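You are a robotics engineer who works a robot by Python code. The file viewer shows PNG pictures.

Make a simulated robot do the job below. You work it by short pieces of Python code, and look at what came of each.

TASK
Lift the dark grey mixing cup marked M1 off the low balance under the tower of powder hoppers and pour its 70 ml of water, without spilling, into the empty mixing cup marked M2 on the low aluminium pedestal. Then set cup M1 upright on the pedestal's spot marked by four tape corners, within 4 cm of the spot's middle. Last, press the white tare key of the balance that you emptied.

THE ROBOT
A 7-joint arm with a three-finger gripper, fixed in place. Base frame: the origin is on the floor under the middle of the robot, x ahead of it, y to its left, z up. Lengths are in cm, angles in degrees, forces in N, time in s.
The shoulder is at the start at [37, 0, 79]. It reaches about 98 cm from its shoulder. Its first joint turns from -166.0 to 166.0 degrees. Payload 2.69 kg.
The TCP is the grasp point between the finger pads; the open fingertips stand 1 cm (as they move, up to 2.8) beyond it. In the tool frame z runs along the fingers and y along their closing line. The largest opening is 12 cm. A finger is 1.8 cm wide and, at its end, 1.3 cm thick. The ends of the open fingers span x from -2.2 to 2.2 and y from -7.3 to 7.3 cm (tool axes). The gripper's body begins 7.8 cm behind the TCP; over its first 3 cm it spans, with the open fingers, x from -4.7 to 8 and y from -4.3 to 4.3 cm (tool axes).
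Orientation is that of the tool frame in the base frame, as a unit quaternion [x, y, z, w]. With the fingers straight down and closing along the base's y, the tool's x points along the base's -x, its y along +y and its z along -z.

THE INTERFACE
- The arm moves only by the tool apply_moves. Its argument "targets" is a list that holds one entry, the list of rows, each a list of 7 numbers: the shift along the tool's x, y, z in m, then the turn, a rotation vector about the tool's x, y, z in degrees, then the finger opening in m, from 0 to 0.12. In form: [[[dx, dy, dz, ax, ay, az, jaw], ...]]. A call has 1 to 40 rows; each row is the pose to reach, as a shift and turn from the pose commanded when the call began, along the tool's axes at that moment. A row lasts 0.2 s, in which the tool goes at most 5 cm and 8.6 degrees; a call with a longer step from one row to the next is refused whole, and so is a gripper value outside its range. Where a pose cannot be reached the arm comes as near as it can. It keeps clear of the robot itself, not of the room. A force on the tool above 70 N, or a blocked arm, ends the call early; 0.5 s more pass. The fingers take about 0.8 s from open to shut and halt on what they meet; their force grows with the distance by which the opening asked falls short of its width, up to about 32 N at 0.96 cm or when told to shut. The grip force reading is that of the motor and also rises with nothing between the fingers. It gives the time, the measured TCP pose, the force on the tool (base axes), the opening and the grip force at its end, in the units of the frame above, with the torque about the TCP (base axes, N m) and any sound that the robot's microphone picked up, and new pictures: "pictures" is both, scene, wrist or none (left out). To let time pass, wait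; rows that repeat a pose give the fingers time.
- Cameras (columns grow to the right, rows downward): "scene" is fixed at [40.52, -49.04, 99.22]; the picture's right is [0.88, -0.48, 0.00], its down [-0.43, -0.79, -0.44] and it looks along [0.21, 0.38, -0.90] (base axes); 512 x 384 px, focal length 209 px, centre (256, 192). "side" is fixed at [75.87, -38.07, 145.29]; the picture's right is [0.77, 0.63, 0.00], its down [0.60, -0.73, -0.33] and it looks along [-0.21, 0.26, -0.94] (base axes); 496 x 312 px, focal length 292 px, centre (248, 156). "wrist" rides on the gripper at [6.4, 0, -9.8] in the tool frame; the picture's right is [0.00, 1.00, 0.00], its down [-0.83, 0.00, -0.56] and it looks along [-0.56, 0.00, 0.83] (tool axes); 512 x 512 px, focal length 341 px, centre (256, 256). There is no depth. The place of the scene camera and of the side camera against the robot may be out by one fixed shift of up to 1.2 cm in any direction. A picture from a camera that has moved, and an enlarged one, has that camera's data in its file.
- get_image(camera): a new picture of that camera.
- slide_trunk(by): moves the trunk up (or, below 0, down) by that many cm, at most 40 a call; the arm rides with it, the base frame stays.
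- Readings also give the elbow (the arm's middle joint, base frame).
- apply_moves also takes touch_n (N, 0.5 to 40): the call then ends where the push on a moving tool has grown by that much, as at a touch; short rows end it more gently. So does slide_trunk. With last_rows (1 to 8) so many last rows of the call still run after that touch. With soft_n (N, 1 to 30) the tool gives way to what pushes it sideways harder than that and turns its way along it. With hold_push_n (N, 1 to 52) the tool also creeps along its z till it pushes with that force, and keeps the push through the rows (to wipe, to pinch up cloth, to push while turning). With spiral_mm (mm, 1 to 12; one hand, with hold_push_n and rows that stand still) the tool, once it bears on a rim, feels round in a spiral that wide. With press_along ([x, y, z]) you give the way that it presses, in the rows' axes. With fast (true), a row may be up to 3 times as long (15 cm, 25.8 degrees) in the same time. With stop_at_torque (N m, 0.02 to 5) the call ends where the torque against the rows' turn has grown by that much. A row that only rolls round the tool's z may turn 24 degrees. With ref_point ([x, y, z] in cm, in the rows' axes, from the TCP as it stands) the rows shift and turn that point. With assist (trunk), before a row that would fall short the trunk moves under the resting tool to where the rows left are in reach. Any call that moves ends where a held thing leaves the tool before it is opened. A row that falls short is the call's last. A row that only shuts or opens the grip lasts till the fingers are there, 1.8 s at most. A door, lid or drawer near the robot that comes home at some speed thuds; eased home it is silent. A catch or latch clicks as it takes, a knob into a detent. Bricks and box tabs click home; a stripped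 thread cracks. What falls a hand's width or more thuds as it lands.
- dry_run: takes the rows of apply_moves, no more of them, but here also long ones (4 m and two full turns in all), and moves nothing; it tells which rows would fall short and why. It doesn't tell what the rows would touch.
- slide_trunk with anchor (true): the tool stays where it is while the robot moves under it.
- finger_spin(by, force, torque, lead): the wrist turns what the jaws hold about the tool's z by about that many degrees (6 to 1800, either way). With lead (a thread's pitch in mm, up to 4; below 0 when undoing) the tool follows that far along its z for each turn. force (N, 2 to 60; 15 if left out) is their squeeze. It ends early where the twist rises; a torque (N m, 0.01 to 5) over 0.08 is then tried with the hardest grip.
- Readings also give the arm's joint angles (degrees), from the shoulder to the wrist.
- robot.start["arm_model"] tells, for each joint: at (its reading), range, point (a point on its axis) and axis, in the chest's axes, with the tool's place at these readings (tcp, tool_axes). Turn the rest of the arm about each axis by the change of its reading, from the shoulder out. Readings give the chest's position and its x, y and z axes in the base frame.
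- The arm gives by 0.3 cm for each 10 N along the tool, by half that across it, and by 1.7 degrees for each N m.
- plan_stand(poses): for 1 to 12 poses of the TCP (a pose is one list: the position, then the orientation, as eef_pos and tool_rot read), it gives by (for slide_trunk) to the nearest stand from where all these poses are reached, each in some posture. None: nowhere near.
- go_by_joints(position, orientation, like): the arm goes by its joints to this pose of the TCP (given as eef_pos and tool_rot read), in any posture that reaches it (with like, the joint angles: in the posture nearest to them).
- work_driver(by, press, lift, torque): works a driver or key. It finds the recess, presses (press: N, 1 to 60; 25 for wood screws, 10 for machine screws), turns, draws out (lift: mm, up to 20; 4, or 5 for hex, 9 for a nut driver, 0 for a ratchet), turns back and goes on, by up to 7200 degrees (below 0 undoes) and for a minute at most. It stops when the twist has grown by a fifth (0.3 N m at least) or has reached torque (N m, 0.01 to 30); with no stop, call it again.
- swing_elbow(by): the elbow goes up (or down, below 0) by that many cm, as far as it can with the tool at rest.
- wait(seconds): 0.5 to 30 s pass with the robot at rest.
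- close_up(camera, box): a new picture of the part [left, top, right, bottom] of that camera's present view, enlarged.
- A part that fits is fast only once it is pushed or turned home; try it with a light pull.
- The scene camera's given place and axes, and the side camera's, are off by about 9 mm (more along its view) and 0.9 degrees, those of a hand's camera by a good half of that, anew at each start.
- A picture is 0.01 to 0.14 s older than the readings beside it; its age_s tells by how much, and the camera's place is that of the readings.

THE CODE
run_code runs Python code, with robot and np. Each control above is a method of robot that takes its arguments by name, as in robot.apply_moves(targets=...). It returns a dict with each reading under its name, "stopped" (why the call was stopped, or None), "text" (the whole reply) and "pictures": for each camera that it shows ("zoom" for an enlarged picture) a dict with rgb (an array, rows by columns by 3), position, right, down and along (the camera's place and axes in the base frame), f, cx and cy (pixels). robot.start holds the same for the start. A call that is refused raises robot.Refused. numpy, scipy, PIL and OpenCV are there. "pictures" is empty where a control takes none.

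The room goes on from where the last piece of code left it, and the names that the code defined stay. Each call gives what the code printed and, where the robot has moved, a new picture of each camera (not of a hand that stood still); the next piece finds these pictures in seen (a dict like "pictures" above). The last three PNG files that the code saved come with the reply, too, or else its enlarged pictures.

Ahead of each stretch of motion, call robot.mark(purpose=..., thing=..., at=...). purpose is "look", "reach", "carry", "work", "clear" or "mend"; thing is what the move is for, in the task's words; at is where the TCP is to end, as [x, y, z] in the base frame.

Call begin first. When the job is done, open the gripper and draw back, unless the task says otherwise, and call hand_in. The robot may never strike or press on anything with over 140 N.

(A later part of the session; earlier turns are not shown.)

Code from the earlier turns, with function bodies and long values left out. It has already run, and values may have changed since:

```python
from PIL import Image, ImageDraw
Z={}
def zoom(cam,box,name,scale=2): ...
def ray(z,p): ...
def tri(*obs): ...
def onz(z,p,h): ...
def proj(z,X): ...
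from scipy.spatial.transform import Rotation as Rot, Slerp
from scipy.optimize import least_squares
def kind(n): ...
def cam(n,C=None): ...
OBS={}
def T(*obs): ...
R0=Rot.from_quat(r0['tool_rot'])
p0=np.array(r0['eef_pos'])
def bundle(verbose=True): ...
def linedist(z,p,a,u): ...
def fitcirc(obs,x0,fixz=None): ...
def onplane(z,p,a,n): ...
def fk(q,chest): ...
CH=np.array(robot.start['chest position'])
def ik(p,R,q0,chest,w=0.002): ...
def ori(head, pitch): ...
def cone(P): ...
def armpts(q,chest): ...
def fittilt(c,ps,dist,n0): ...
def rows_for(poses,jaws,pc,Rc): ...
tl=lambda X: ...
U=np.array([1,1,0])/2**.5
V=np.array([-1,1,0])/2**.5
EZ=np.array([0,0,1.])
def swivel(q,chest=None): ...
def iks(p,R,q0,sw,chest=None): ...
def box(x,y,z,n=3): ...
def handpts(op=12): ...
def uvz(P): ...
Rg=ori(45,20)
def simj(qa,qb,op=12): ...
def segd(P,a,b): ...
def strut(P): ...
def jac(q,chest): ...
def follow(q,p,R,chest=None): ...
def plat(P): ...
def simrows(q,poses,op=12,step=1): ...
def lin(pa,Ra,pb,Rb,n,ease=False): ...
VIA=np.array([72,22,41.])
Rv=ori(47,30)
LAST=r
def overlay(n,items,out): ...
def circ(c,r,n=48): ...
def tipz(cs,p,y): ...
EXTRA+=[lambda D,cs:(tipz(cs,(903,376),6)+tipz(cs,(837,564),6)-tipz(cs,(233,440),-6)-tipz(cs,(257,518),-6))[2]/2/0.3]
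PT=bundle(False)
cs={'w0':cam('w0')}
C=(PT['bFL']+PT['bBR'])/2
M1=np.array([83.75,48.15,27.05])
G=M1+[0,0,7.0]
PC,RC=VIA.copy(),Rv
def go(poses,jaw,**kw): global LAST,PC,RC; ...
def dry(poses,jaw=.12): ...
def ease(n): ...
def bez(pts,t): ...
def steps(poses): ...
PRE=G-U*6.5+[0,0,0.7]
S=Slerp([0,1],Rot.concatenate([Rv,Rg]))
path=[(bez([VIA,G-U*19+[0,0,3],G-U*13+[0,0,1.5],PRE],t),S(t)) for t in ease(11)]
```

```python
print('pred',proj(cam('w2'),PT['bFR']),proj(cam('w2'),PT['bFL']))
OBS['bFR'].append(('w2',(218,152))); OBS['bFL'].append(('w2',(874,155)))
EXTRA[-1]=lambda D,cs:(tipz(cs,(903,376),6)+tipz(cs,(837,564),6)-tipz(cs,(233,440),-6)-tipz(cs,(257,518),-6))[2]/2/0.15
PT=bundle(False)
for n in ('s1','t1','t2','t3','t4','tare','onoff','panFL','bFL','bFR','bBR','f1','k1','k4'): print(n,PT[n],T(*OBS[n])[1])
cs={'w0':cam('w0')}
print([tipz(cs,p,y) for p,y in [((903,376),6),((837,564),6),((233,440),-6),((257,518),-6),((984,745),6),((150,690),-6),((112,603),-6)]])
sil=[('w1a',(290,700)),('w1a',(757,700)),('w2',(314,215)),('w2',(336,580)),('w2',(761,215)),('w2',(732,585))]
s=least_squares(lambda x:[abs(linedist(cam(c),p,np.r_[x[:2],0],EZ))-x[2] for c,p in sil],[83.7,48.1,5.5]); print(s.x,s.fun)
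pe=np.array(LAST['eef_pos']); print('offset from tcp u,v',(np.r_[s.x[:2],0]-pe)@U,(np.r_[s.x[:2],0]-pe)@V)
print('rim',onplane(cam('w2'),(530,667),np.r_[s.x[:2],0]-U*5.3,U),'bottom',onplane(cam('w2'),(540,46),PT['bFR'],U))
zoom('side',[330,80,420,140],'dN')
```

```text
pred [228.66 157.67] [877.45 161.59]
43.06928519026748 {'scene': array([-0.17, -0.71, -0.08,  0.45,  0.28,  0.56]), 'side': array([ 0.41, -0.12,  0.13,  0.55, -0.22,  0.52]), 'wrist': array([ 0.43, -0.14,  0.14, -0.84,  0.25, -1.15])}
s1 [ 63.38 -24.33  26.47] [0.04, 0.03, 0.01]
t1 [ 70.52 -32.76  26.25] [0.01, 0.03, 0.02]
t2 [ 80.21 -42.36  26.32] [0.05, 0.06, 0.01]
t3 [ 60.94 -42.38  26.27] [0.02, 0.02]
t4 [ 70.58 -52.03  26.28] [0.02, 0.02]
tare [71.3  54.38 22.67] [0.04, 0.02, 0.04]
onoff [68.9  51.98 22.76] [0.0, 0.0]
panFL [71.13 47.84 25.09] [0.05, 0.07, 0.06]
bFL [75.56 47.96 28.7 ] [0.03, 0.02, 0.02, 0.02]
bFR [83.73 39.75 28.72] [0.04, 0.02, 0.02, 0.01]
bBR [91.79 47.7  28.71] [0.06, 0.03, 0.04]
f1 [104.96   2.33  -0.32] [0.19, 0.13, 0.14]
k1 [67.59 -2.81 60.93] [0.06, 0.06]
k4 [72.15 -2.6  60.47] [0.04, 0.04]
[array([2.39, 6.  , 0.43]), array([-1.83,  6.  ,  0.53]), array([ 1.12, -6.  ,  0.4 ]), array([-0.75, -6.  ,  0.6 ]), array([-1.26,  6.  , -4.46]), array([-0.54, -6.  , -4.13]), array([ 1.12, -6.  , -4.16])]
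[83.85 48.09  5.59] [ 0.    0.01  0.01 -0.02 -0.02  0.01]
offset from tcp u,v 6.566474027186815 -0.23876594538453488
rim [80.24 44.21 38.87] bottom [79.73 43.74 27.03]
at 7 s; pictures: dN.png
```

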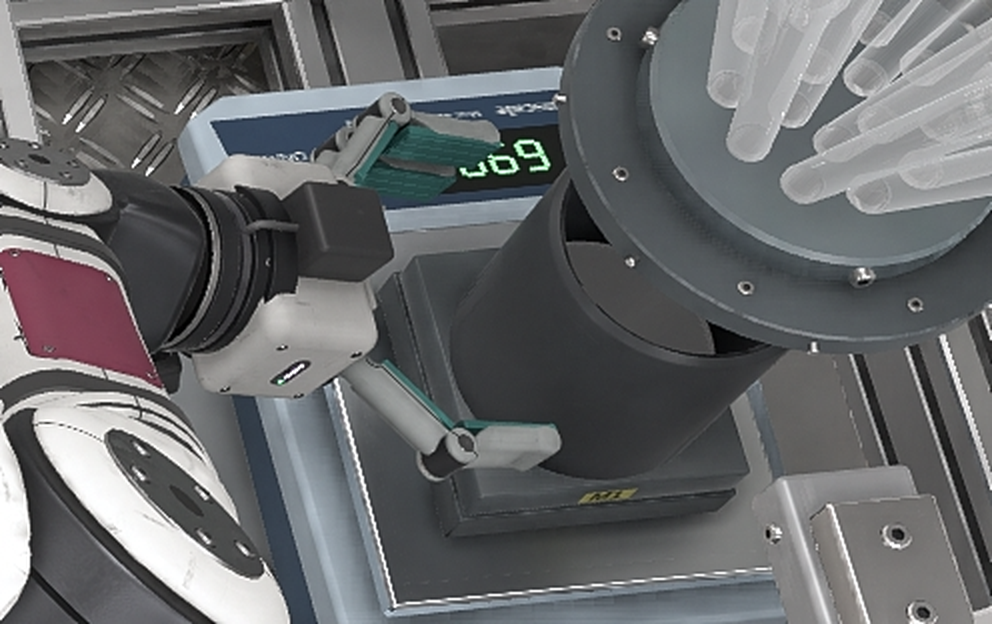

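```python
M1=np.array([83.77,47.99,27.0]); G=M1+U*0.45-V*0.08+[0,0,7.1]
robot.mark(purpose='reach',thing='mixing cup M1',at=G.tolist())
r=go(lin(PC,RC,G,Rg,8),0.12,touch_n=3.5)
zoom('wrist',[0,0,512,512],'w3'); zoom('side',[330,80,420,140],'dN')
```

```text
t: 10.3
eef_pos: [84.29, 48.29, 34.2]
tool_rot: [-0.315, 0.757, 0.218, 0.529]
force: [0.4, -0.3, -0.3]
moment: [-0.01, -0.01, 0.0]
opening: 11.99
grasp_force: 0.2
joint angles: [-7.0, 105.2, 47.7, 89.1, -19.9, -57.9, -53.9]
elbow: [73.55, 7.51, 66.09]
joints allow a turn about the tool's z of: [240.0, -240.0]
trunk travel left (down, up): [-8.7, 49.9]
chest position: [37.15, -0.02, 78.79]
chest axes: [[1.0, 0.0, -0.0014], [0.0, 1.0, -0.0008], [0.0014, 0.0008, 1.0]]
stopped None swivel -66.0 cone 13.4
at 10 s; pictures: scene, wrist, side, w3.png, dN.png
```

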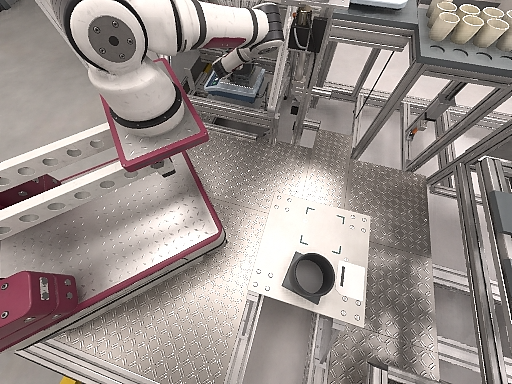

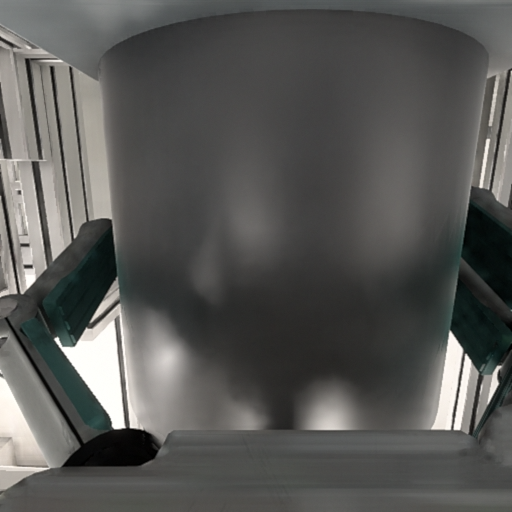

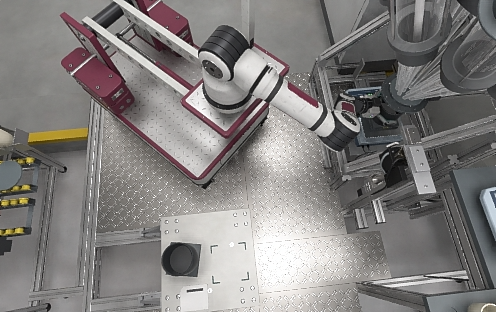

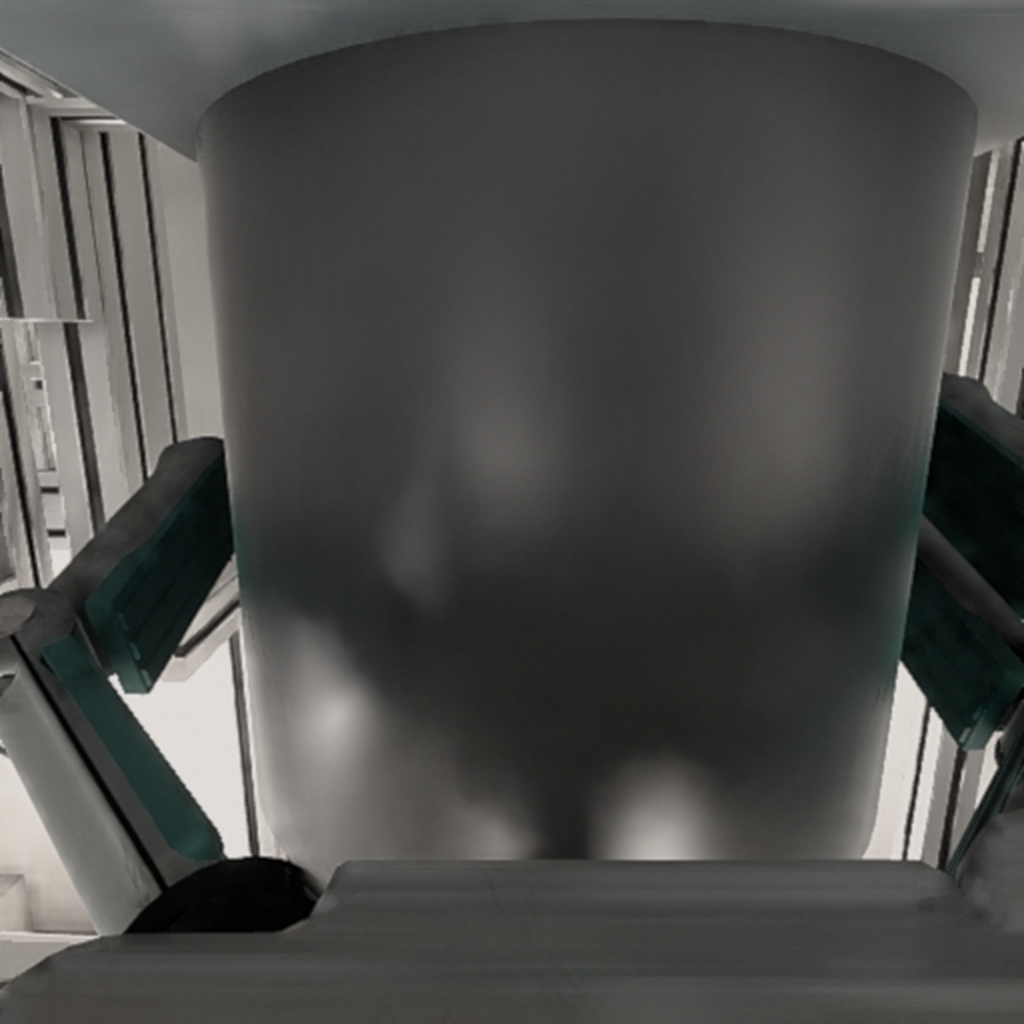

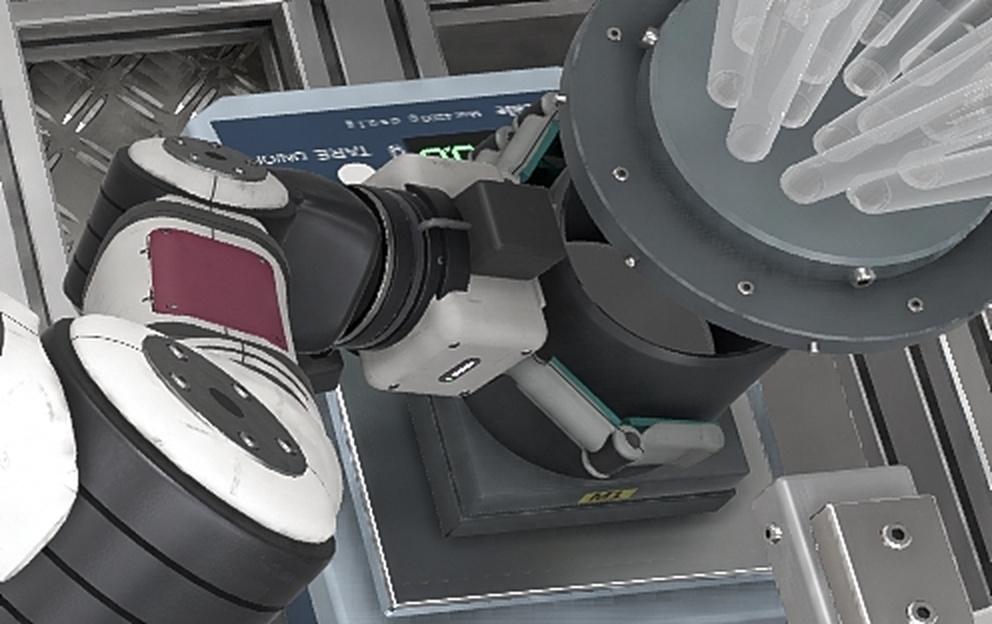

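```python
def cupfit(sil,rad=5.56):
    pe=np.array(LAST['eef_pos'])
    s=least_squares(lambda x:[abs(linedist(cam(c),p,np.r_[x[:2],0],EZ))-rad for c,p in sil],pe[:2]); return s.x,s.fun
c,f=cupfit([('w3',(198,160)),('w3',(225,435)),('w3',(255,750)),('w3',(975,160)),('w3',(944,372)),('w3',(887,750))])
pe=np.array(LAST['eef_pos']); du,dv=(np.r_[c,0]-pe)@U,(np.r_[c,0]-pe)@V; print(c,f,du,dv)
G2=G+V*np.clip(dv*0.8,-.3,.3)
r=go([(G2,Rg)]*4,[0.115,0.0,0.0,0.0])
zoom('wrist',[0,0,512,512],'w4'); zoom('side',[330,80,420,140],'dN'); zoom('scene',[262,0,382,120],'sS')
```

```text
[83.75 47.87] [ 0.02 -0.   -0.02  0.01  0.01 -0.01] -0.6757422600555333 0.08652531253096657
t: 11.7
eef_pos: [84.07, 48.38, 34.13]
tool_rot: [-0.314, 0.756, 0.218, 0.531]
force: [-0.5, 0.0, -0.1]
mean force: [-0.88, -0.8, 0.65]
moment: [-0.03, 0.05, 0.1]
opening: 11.06
grasp_force: 32.1
joint angles: [-7.1, 105.3, 47.6, 89.2, -20.0, -58.1, -53.8]
elbow: [73.66, 7.41, 66.32]
joints allow a turn about the tool's z of: [240.0, -240.0]
trunk travel left (down, up): [-8.7, 49.9]
chest position: [37.15, -0.02, 78.78]
chest axes: [[1.0, 0.0, -0.0014], [0.0, 1.0, -0.0007], [0.0014, 0.0007, 1.0]]
stopped None swivel -66.0 cone 13.5
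at 12 s; pictures: scene, wrist, side, w4.png, dN.png, sS.png
```

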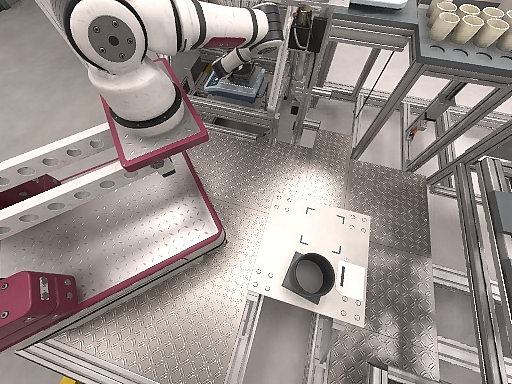

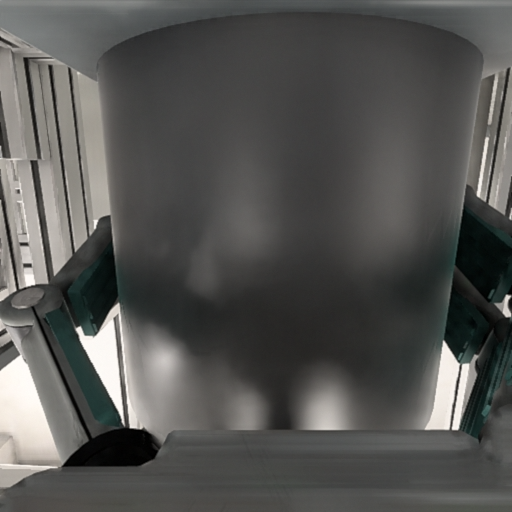

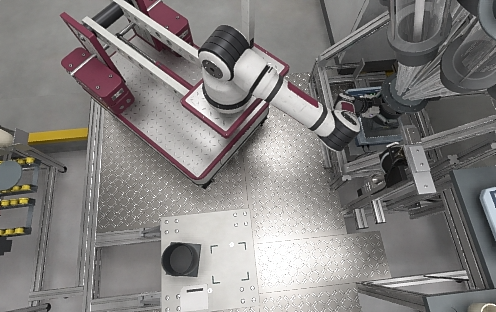

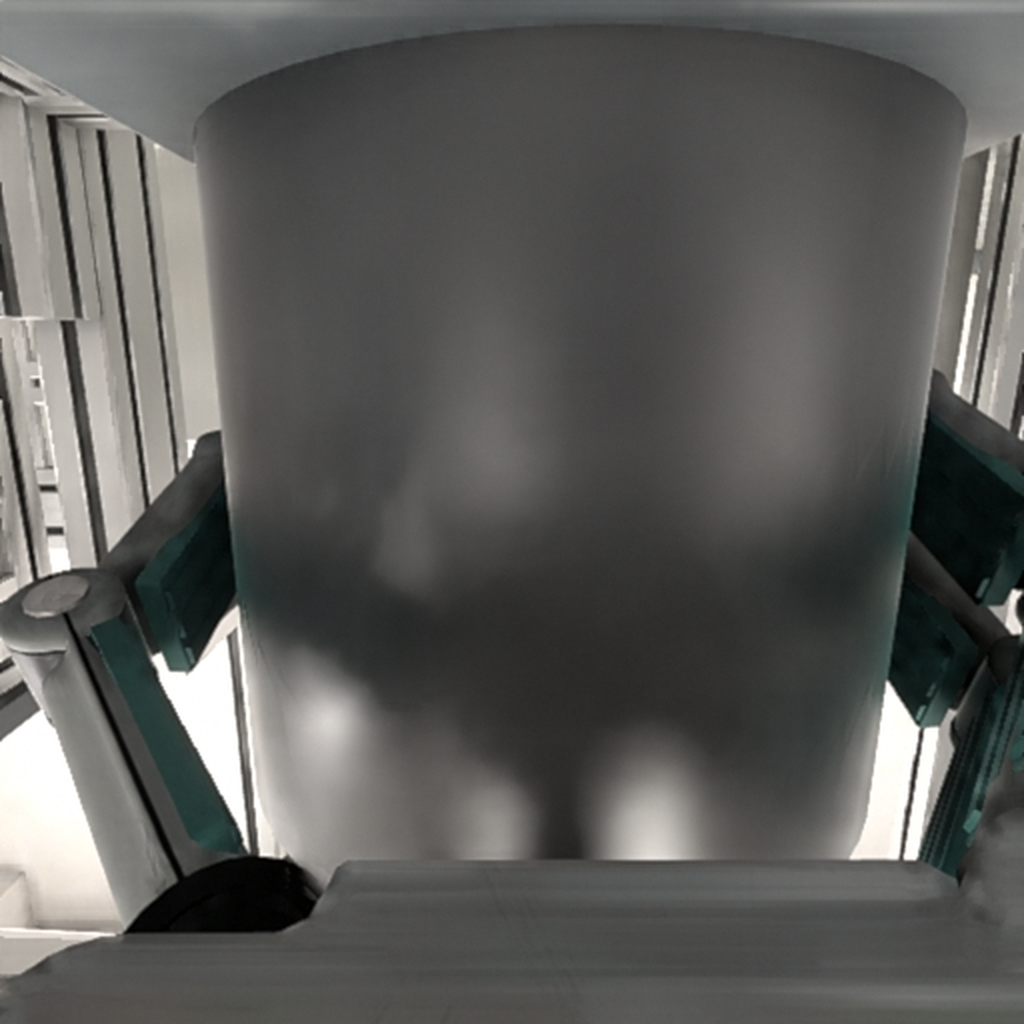

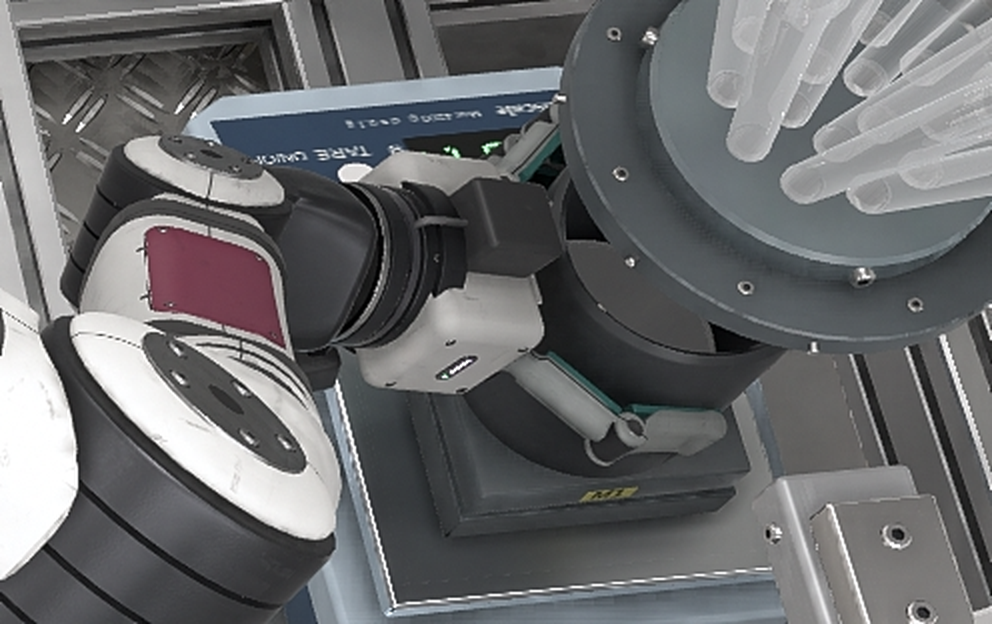

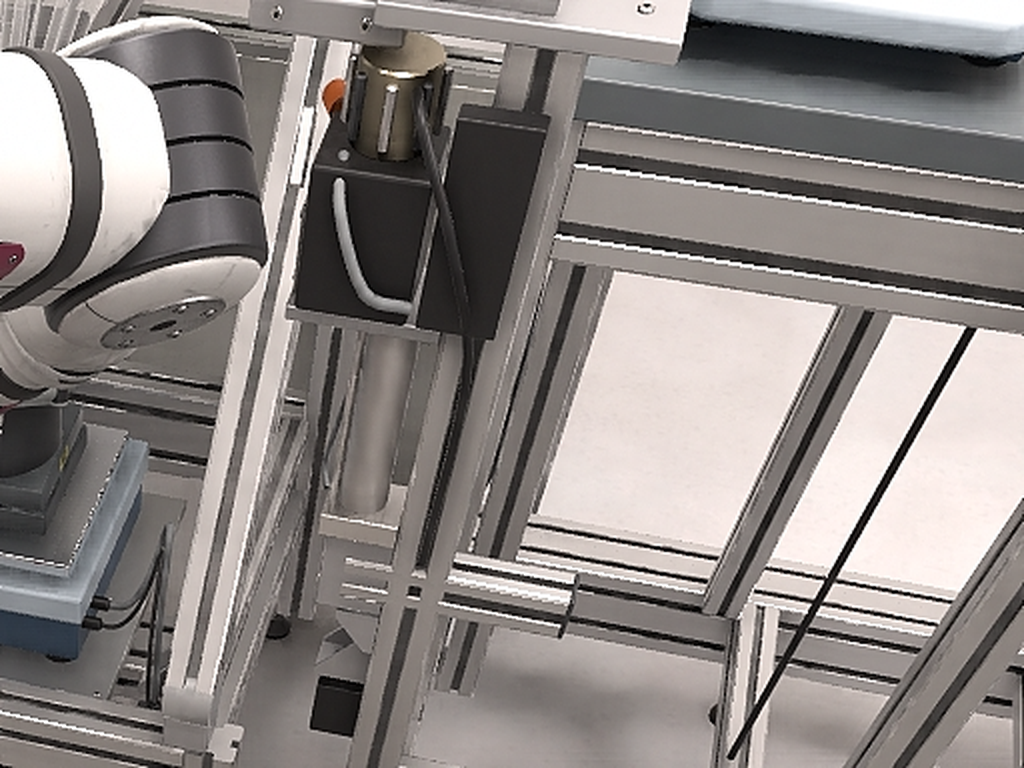

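```python
print('hose',T(('sS',(339,183)),('dC',(588,225))),T(('sS',(343,155)),('dC',(615,215))),'box corner',T(('sS',(290,310)),('dC',(543,232))),'top screw',T(('sS',(277,12)),('dC',(660,110))))
pe=np.array(LAST['eef_pos']); Re=Rot.from_quat(LAST['tool_rot'])
M1=np.array([83.76,47.92,27.0])
CUP0=Rg.inv().apply(M1-pe); RCUP=Rg.inv()*Rot.from_euler('z',45,degrees=True)   # cup frame: x ahead, y left, z up, origin bottom middle
print(CUP0)
CP=np.vstack([box((-5.8,5.8),(-5.8,5.8),(0,1.8),5)]+[circ([0,0,h],5.56,24) for h in (4,6,8,10,11.9)])
def cupw(p,R,P=None): return R.apply(RCUP.apply(CP if P is None else P)+CUP0)+p
SPOT=np.mean([PT[k] for k in ('t1','t2','t3','t4')],0)
a=fitcirc([('sM2',[(510,104),(620,130),(720,210),(775,315),(789,410),(760,530),(680,610),(570,633),(410,126),(294,330)]),('dP',[(170,335),(185,283),(225,246),(190,395),(255,424),(280,238)])],[56,-52,41,5])[0]
M2=np.array([a[0],a[1],SPOT[2]+11.9]); print('spot',SPOT,'M2',a,M2)
from scipy.interpolate import CubicSpline, PchipInterpolator
def spline(K,n,wrot=0.35):
    K=np.array(K,float); d=np.r_[0,np.cumsum(np.sqrt(np.sum(np.diff(K[:,:3],axis=0)**2,1)+np.sum((wrot*np.diff(K[:,3:],axis=0))**2,1)))]
    f=PchipInterpolator(d,K); t=np.arange(1,n+1)/n
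    v=np.minimum(1,np.minimum(t-0.5/n,1-t+0.5/n)/0.22); v=np.sin(v*np.pi/2); s=np.cumsum(v)/v.sum()
    return f(s*d[-1])
def mk(K,n): return [(k[:3],ori(k[3],k[4])) for k in spline(K,n)]
def simcup(q,poses,step=2):
    for i,(p,R) in enumerate(poses):
        q=follow(q,np.array(p),R); A=armpts(q,CH); H=np.vstack([R.apply(handpts(11.1))+p,cupw(p,R)])
        if i%step==0 or i==len(poses)-1:
            print(i,np.array(p).round(1),q.round(),'sw',swivel(q).round(),'elb',fk(q,CH)[2][3].round(),'cone',cone(A[:-3]).min().round(1),cone(H).min().round(1),'strut',strut(H).min().round(1),strut(A).min().round(1),'plat',plat(A[8:]).min().round(1))
    return q
L1=G2+[0,0,1.8]
K=[[*L1,45,20],[*(L1-U*10+[0,0,.2]),45,20],[73.2,35.5,37,42,20],[75,21,39,30,20],[79.5,2,41.5,5,20],[78,-18,44,-22,20],[68,-39.5,47.5,-45,20]]
path=mk(K,36)
qe=simcup(np.array(LAST['joint angles']),path); print(steps(path)); dry([(L1,Rg)]+path,0.0)
```

```text
hose (array([89.55, 14.41, 59.69]), [0.04, 0.04]) (array([90.41, 15.58, 60.27]), [0.0, 0.0]) box corner (array([88.68, 16.3 , 52.77]), [0.03, 0.03]) top screw (array([88.36, 19.86, 65.12]), [0.01, 0.01])
[ 6.89 -0.11  1.93]
spot [ 70.56 -42.38  26.28] M2 [ 56.42 -52.33  38.11   5.53] [ 56.42 -52.33  38.18]
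0 [83.8 48.1 35.9] [ -6. 104.  48.  92. -19. -59. -55.] sw -66.0 elb [74.  7. 67.] cone 13.5 1.9 strut 12.6 9.9 plat 19.8
2 [81.8 46.4 35.9] [ -5. 104.  47.  97. -20. -63. -55.] sw -67.0 elb [74.  6. 67.] cone 16.1 2.8 strut 12.0 10.6 plat 19.8
4 [78.5 43.  36. ] [ -1. 104.  44. 105. -22. -69. -56.] sw -67.0 elb [74.  3. 67.] cone 20.8 5.2 strut 11.4 11.9 plat 19.5
6 [74.3 38.2 36.5] [  3. 105.  40. 115. -25. -77. -58.] sw -69.0 elb [74.  1. 66.] cone 25.9 4.7 strut 11.6 13.2 plat 15.4
8 [73.4 32.3 37.5] [  9. 104.  36. 122. -28. -84. -58.] sw -67.0 elb [74. -3. 67.] cone 27.8 6.3 strut 9.1 15.4 plat 13.2
10 [74.2 25.8 38.4] [ 15. 102.  32. 127. -30. -88. -56.] sw -63.0 elb [74. -8. 68.] cone 29.5 10.7 strut 3.9 18.9 plat 12.3
12 [75.3 19.5 39.2] [ 22. 100.  28. 131. -32. -91. -54.] sw -58.0 elb [ 73. -12.  69.] cone 31.1 15.6 strut 3.7 22.9 plat 11.6
14 [77.  13.6 40. ] [ 28.  98.  26. 133. -32. -93. -52.] sw -53.0 elb [ 72. -17.  70.] cone 32.4 19.8 strut 3.5 24.0 plat 11.4
16 [78.7  7.7 40.8] [ 34.  95.  25. 134. -30. -94. -49.] sw -49.0 elb [ 70. -20.  72.] cone 33.3 24.7 strut 4.1 24.4 plat 11.6
18 [79.5  1.8 41.5] [ 39.  93.  24. 135. -28. -96. -47.] sw -46.0 elb [ 68. -23.  73.] cone 33.9 30.3 strut 4.8 25.8 plat 11.4
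20 [79.3 -4.2 42.3] [ 45.  91.  23. 136. -26. -97. -44.] sw -43.0 elb [ 66. -27.  75.] cone 34.1 35.0 strut 7.0 27.6 plat 10.9
22 [ 78.9 -10.3  43. ] [ 51.  89.  23. 136. -24. -98. -42.] sw -41.0 elb [ 63. -29.  76.] cone 34.1 39.2 strut 12.2 29.3 plat 10.5
24 [ 78.2 -16.3  43.8] [ 56.  86.  23. 136. -21. -97. -39.] sw -38.0 elb [ 60. -32.  78.] cone 34.1 42.9 strut 17.5 31.4 plat 10.3
26 [ 77.1 -22.1  44.6] [ 61.  83.  23. 135. -19. -96. -36.] sw -35.0 elb [ 57. -34.  80.] cone 34.1 45.1 strut 22.7 34.1 plat 10.0
28 [ 74.9 -27.9  45.5] [ 67.  80.  22. 135. -18. -93. -33.] sw -32.0 elb [ 54. -35.  82.] cone 34.1 47.2 strut 28.4 37.8 plat 9.3
30 [ 72.1 -33.1  46.4] [ 72.  77.  20. 135. -17. -91. -30.] sw -28.0 elb [ 51. -37.  84.] cone 34.1 49.7 strut 33.8 41.9 plat 9.4
32 [ 69.6 -37.1  47.1] [ 75.  74.  19. 134. -18. -88. -27.] sw -24.0 elb [ 48. -37.  86.] cone 34.1 51.9 strut 38.2 45.4 plat 10.5
34 [ 68.2 -39.2  47.4] [ 77.  73.  18. 133. -18. -87. -26.] sw -23.0 elb [ 47. -37.  87.] cone 34.1 53.2 strut 40.7 47.4 plat 11.4
35 [ 68.  -39.5  47.5] [ 78.  73.  18. 133. -18. -86. -26.] sw -23.0 elb [ 46. -37.  87.] cone 34.1 53.4 strut 41.0 47.7 plat 11.5
(np.float64(3.442976241680059), np.float64(4.2473260853672885))
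dry: every row is in reach
at 12 s; pictures: scene, wrist, side
```

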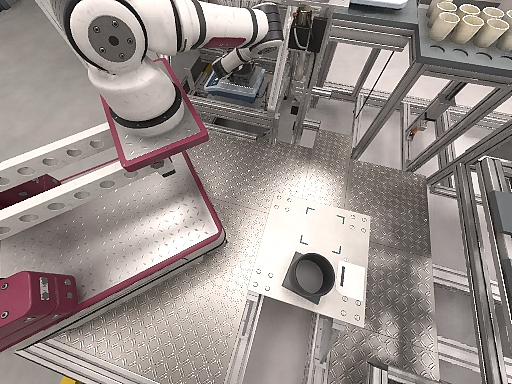

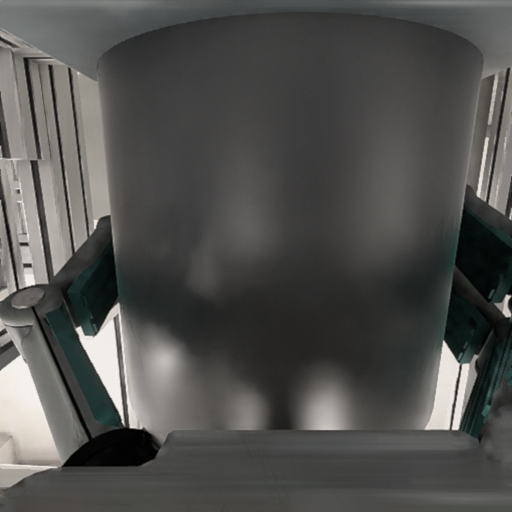

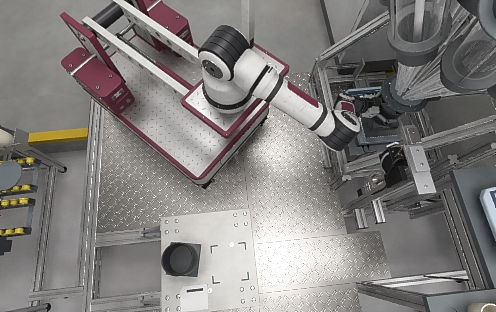

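```python
F=np.array([1,-1,0])/2**.5; LF=U.copy(); Rp=ori(-45,20)
LIPc=np.array([0,-5.3,11.9])
def pourpose(al,s,h):
    R=Rot.from_rotvec(F*np.radians(al))*Rp; lip=M2+LF*s+EZ*h
    return lip-R.apply(RCUP.apply(LIPc)+CUP0),R
def m2d(P):
    r=np.linalg.norm(P[:,:2]-M2[:2],axis=1); return np.hypot(np.maximum(r-5.56,0),np.maximum(P[:,2]-M2[2],0))
CPf=np.vstack([box((-5.8,5.8),(-5.8,5.8),(0,1.8),9)]+[circ([0,0,h],5.56,48) for h in np.linspace(2,11.9,20)])
AL=[0,25,50,72,90,106]; fs=PchipInterpolator(AL,[8.5,6.6,4.2,2.3,1.9,1.6]); fh=PchipInterpolator(AL,[5.5,5.4,5.0,4.0,2.8,2.2])
for al in (0,12,25,37,50,60,72,80,90,98,106):
    p,R=pourpose(al,fs(al),fh(al)); H=R.apply(handpts(11.1))+p
    print(al,p,'hand',m2d(H).min().round(2),'cup',m2d(cupw(p,R,CPf)).min().round(2),'low',min(H[:,2].min(),cupw(p,R)[:,2].min()).round(1))
PS=pourpose(0,fs(0),fh(0))[0]
L1=G2+[0,0,1.5]
K=[[*L1,45,20],[*(L1-U*10+[0,0,.3]),45,20],[72.8,35.5,37,42,20],[74,21,38.5,30,20],[78.5,2,39.8,5,20],[76,-19,40.2,-23,20],[*PS,-45,20]]
path=mk(K,36); qe=simcup(np.array(LAST['joint angles']),path,3)
pp=[pourpose(al,fs(al),fh(al)) for al in np.linspace(0,106,12)]
simcup(qe,pp,2)
dry([(L1,Rg)]+path[1::2]+pp,0.0)
robot.mark(purpose='carry',thing='mixing cup M1',at=PS.tolist())
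r=go(lin(PC,RC,L1,Rg,4,True),0.0)
zoom('wrist',[0,0,512,512],'w5'); zoom('side',[330,80,420,140],'dN'); zoom('scene',[196,30,292,102],'sN')
```

```text
0 [ 66.64 -42.88  38.91] hand 1.38 cup 2.44 low 31.8
12 [ 66.66 -42.86  40.11] hand 1.34 cup 2.93 low 31.9
25 [ 66.37 -43.16  41.54] hand 1.35 cup 2.97 low 32.6
37 [ 65.76 -43.76  42.89] hand 1.09 cup 2.84 low 33.6
50 [ 64.82 -44.7   44.26] hand 0.87 cup 2.7 low 35.1
60 [ 63.9  -45.62  45.11] hand 0.69 cup 2.58 low 36.4
72 [ 62.82 -46.7   45.85] hand 0.54 cup 2.54 low 38.0
80 [ 62.27 -47.25  46.14] hand 0.49 cup 2.55 low 38.4
90 [ 61.53 -48.    46.39] hand 0.36 cup 2.54 low 38.5
98 [ 60.85 -48.67  46.65] hand 0.32 cup 2.19 low 38.5
106 [ 60.13 -49.39  46.89] hand 0.43 cup 1.95 low 38.6
0 [83.8 48.1 35.6] [ -6. 104.  48.  92. -19. -59. -55.] sw -66.0 elb [74.  7. 67.] cone 13.5 2.2 strut 12.6 9.9 plat 19.6
3 [80.2 44.7 35.7] [ -3. 104.  46. 100. -21. -65. -56.] sw -67.0 elb [74.  5. 67.] cone 18.4 3.7 strut 11.6 11.3 plat 19.8
6 [73.9 38.  36.5] [  3. 105.  40. 115. -25. -78. -58.] sw -69.0 elb [74.  1. 66.] cone 26.1 4.7 strut 11.9 13.3 plat 15.1
9 [73.2 28.7 37.8] [ 12. 104.  33. 125. -29. -87. -57.] sw -66.0 elb [74. -6. 67.] cone 28.8 8.9 strut 6.5 17.2 plat 12.4
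12 [74.4 18.9 38.7] [ 22. 101.  27. 131. -33. -93. -54.] sw -58.0 elb [ 73. -13.  68.] cone 31.4 16.7 strut 4.5 23.3 plat 11.3
15 [77.1  9.7 39.4] [ 31.  98.  24. 133. -32. -95. -50.] sw -50.0 elb [ 71. -19.  70.] cone 33.1 23.3 strut 4.8 25.1 plat 11.4
18 [78.5  0.6 39.8] [ 40.  96.  22. 133. -30. -98. -46.] sw -45.0 elb [ 68. -24.  72.] cone 34.0 31.6 strut 5.9 27.1 plat 11.5
21 [77.7 -8.7 40.1] [  49.   94.   20.  134.  -27. -100.  -42.] sw -40.0 elb [ 64. -28.  73.] cone 34.1 39.7 strut 11.5 30.0 plat 10.6
24 [ 76.2 -18.   40.2] [ 57.  91.  19. 132. -24. -99. -37.] sw -35.0 elb [ 59. -32.  75.] cone 34.1 46.3 strut 20.1 33.6 plat 9.5
27 [ 73.8 -27.2  40. ] [ 65.  87.  17. 129. -23. -95. -31.] sw -28.0 elb [ 55. -35.  77.] cone 34.1 51.5 strut 28.6 38.7 plat 9.9
30 [ 70.2 -35.9  39.5] [ 71.  85.  14. 124. -22. -90. -25.] sw -21.0 elb [ 51. -37.  79.] cone 34.1 56.7 strut 37.2 45.1 plat 12.6
33 [ 67.3 -41.7  39. ] [ 75.  83.  12. 120. -23. -86. -21.] sw -17.0 elb [ 48. -38.  80.] cone 34.1 60.8 strut 43.3 50.0 plat 15.8
35 [ 66.6 -42.9  38.9] [ 76.  83.  11. 119. -23. -85. -20.] sw -16.0 elb [ 47. -38.  80.] cone 34.1 61.7 strut 44.6 51.1 plat 16.5
0 [ 66.6 -42.9  38.9] [ 76.  83.  11. 119. -23. -85. -20.] sw -16.0 elb [ 47. -38.  80.] cone 34.1 61.7 strut 44.6 51.1 plat 16.5
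2 [ 66.5 -43.   40.9] [ 84.  81.  14. 120. -34. -79.  -4.] sw -19.0 elb [ 42. -39.  81.] cone 34.1 62.6 strut 44.7 51.9 plat 17.4
4 [ 65.7 -43.9  43.1] [ 91.  80.  16. 119. -46. -74.  15.] sw -22.0 elb [ 37. -39.  82.] cone 34.1 64.6 strut 44.8 51.9 plat 19.5
6 [ 64.1 -45.4  44.9] [ 98.  80.  18. 116. -59. -70.  37.] sw -24.0 elb [ 33. -39.  82.] cone 34.1 66.1 strut 46.7 51.9 plat 22.2
8 [ 62.5 -47.   46.1] [104.  82.  20. 111. -69. -71.  60.] sw -26.0 elb [ 29. -39.  81.] cone 34.1 65.7 strut 49.8 51.9 plat 24.6
10 [ 61.  -48.5  46.6] [107.  86.  21. 106. -77. -73.  81.] sw -29.0 elb [ 27. -38.  78.] cone 34.1 66.7 strut 52.3 51.9 plat 24.0
11 [ 60.1 -49.4  46.9] [109.  88.  22. 103. -79. -75.  91.] sw -30.0 elb [ 26. -38.  77.] cone 34.1 67.7 strut 52.8 51.9 plat 23.1
dry: every row is in reach
t: 12.7
eef_pos: [84.08, 48.22, 35.53]
tool_rot: [-0.316, 0.756, 0.219, 0.53]
force: [-0.4, -0.1, -6.6]
moment: [-0.01, -0.02, 0.0]
opening: 11.06
grasp_force: 31.7
joint angles: [-6.6, 103.5, 47.9, 91.5, -18.6, -58.7, -54.5]
elbow: [73.91, 7.26, 67.49]
joints allow a turn about the tool's z of: [250.0, -240.0]
trunk travel left (down, up): [-8.7, 49.9]
chest position: [37.17, -0.01, 78.77]
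chest axes: [[1.0, 0.0, -0.0017], [0.0, 1.0, -0.0009], [0.0017, 0.0009, 1.0]]
stopped None swivel -66.0 cone 13.2
at 13 s; pictures: scene, wrist, side, w5.png, dN.png, sN.png
```

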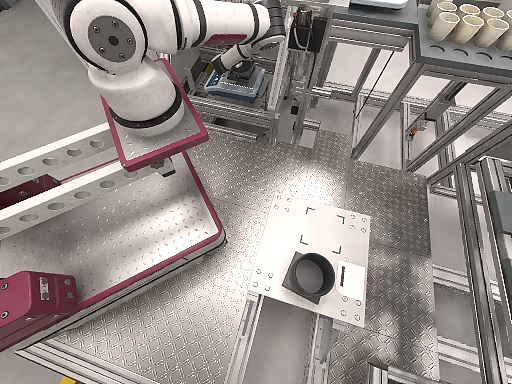

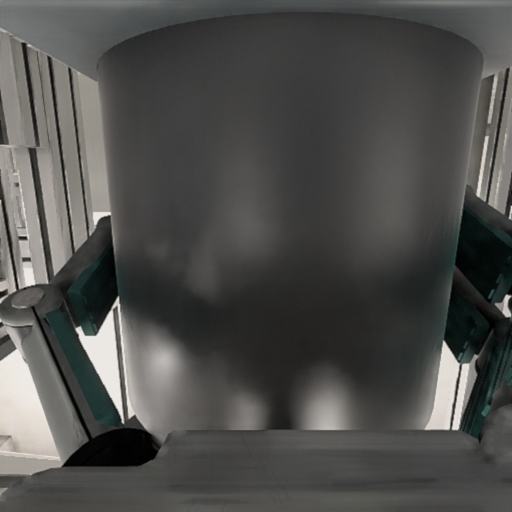

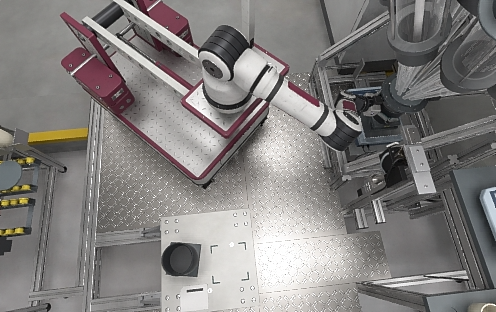

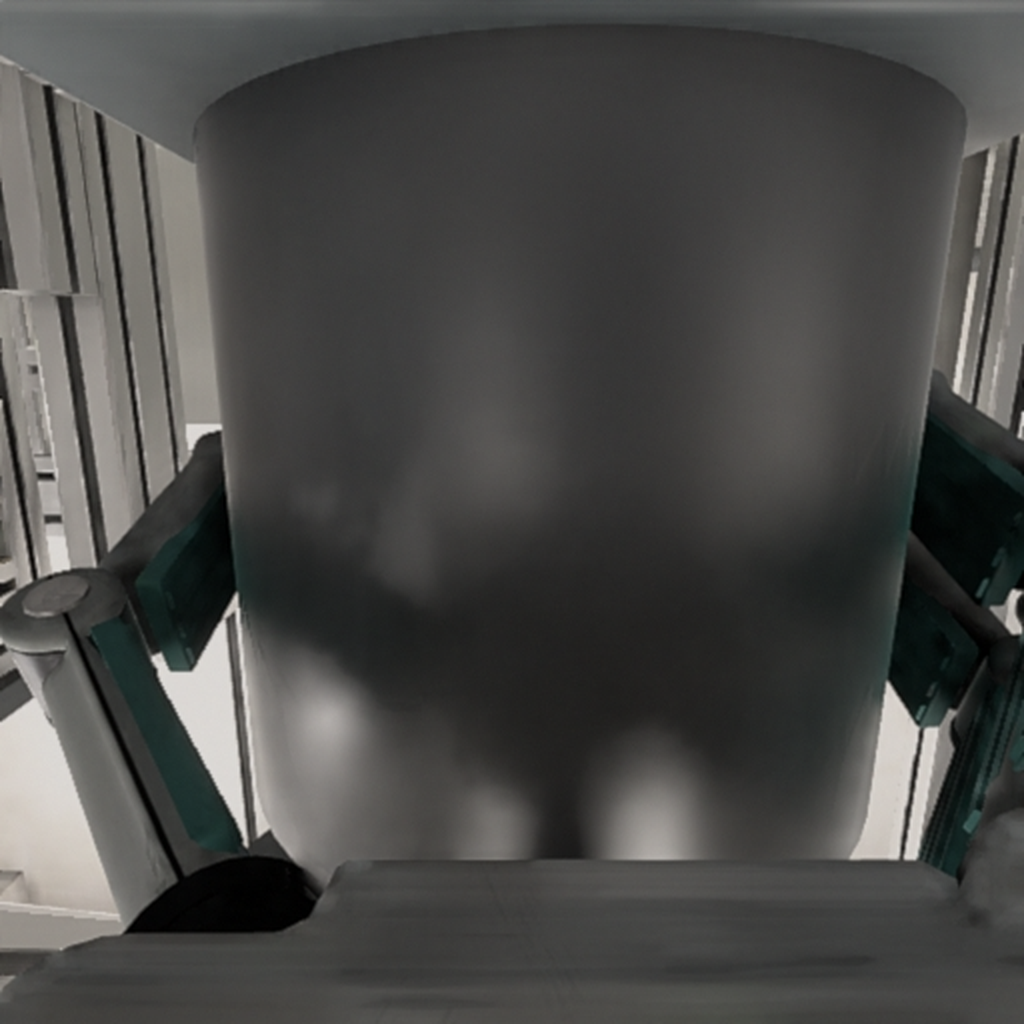

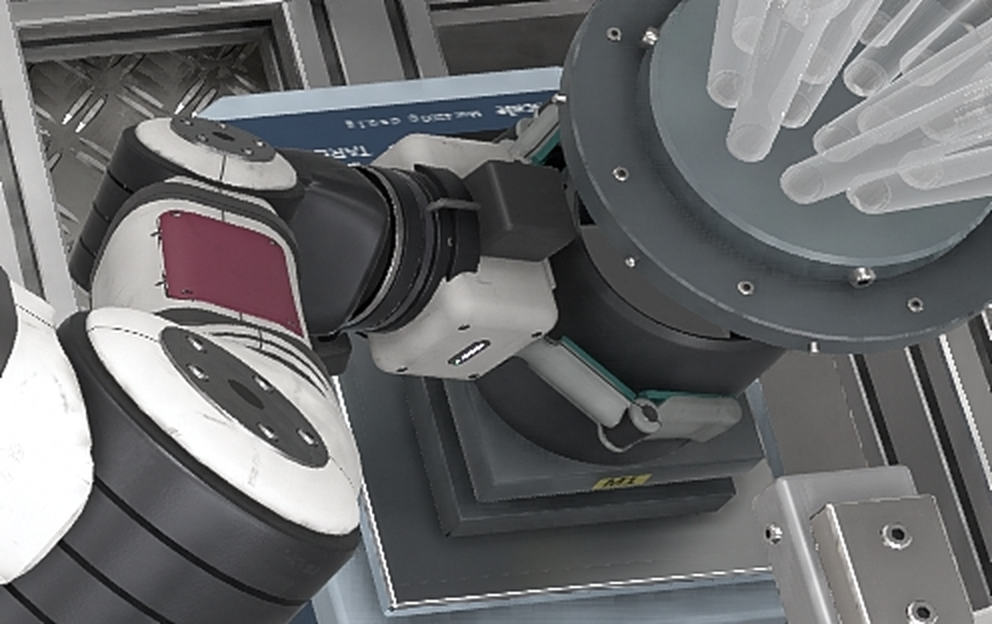

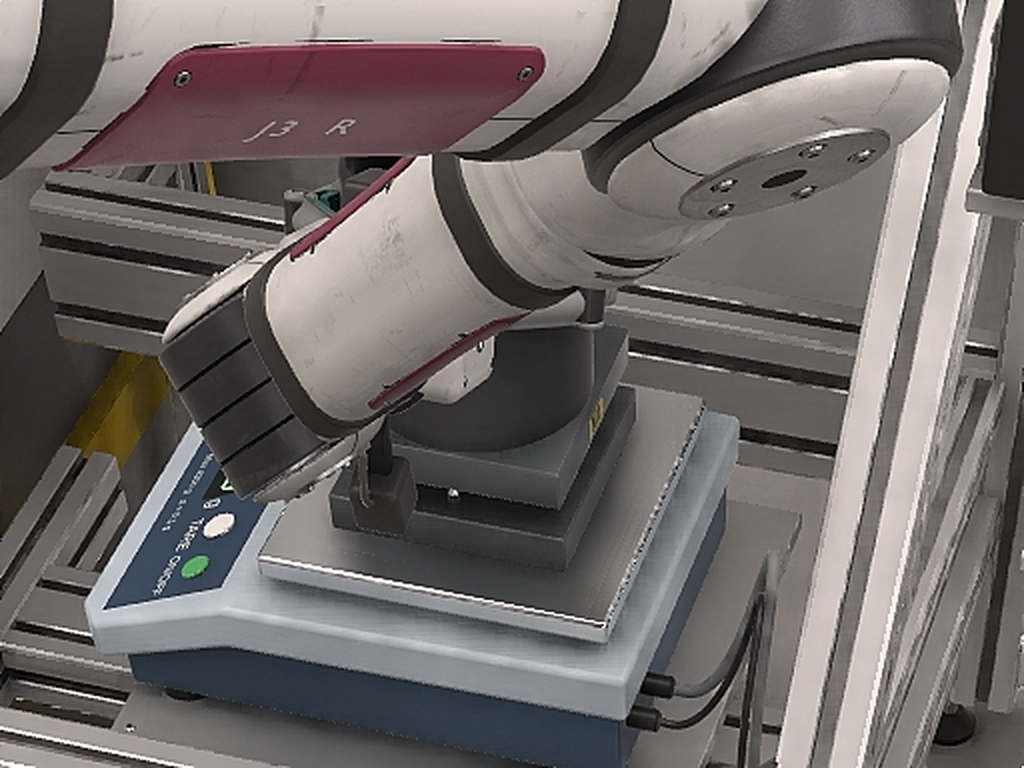

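```python
fs=PchipInterpolator(AL,[9.8,7.5,4.7,2.3,1.9,1.6]); fh=PchipInterpolator(AL,[6.3,6.3,5.9,5.0,3.7,3.1])
PS=pourpose(0,fs(0),fh(0))[0]
K=[[*L1,45,20],[*(L1-U*2.5+[0,0,.55]),45,20],[*(L1-U*10+[0,0,.8]),45,20],[72.8,35.5,37.2,42,20],[74,21,38.5,30,20],[78.5,2,39.8,5,20],[76.3,-19,40.2,-23,20],[*PS,-45,20]]
path=mk(K,38); print(steps(path)); print(min(cone(np.vstack([R.apply(handpts(11.1))+p,cupw(p,R)])).min() for p,R in path), min(m2d(np.vstack([R.apply(handpts(11.1))+p,cupw(p,R)])).min() for p,R in path))
dry(path,0.0)
robot.mark(purpose='carry',thing='mixing cup M1',at=PS.tolist())
r=go(path,0.0)
zoom('wrist',[0,0,512,512],'w6'); zoom('side',[140,200,300,312],'dP2'); zoom('scene',[236,185,396,335],'sP2')
```

```text
(np.float64(3.219533455142661), np.float64(4.090740845659376))
2.0815094544834096 2.812106558101318
dry: every row is in reach
t: 20.7
eef_pos: [67.55, -42.09, 39.57]
tool_rot: [0.313, 0.758, -0.217, 0.529]
force: [-0.7, -0.2, -7.0]
moment: [-0.01, -0.01, -0.03]
opening: 11.06
grasp_force: 31.8
joint angles: [76.0, 82.2, 13.0, 120.8, -21.9, -84.9, -21.6]
elbow: [47.63, -37.79, 80.58]
joints allow a turn about the tool's z of: [260.0, -250.0]
trunk travel left (down, up): [-8.7, 49.9]
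chest position: [37.09, -0.08, 78.96]
chest axes: [[1.0, 0.0, -0.0014], [0.0, 1.0, 0.0009], [0.0014, -0.0009, 1.0]]
stopped None swivel -19.0 cone 34.2
at 21 s; pictures: scene, wrist, side, w6.png, dP2.png, sP2.png
```

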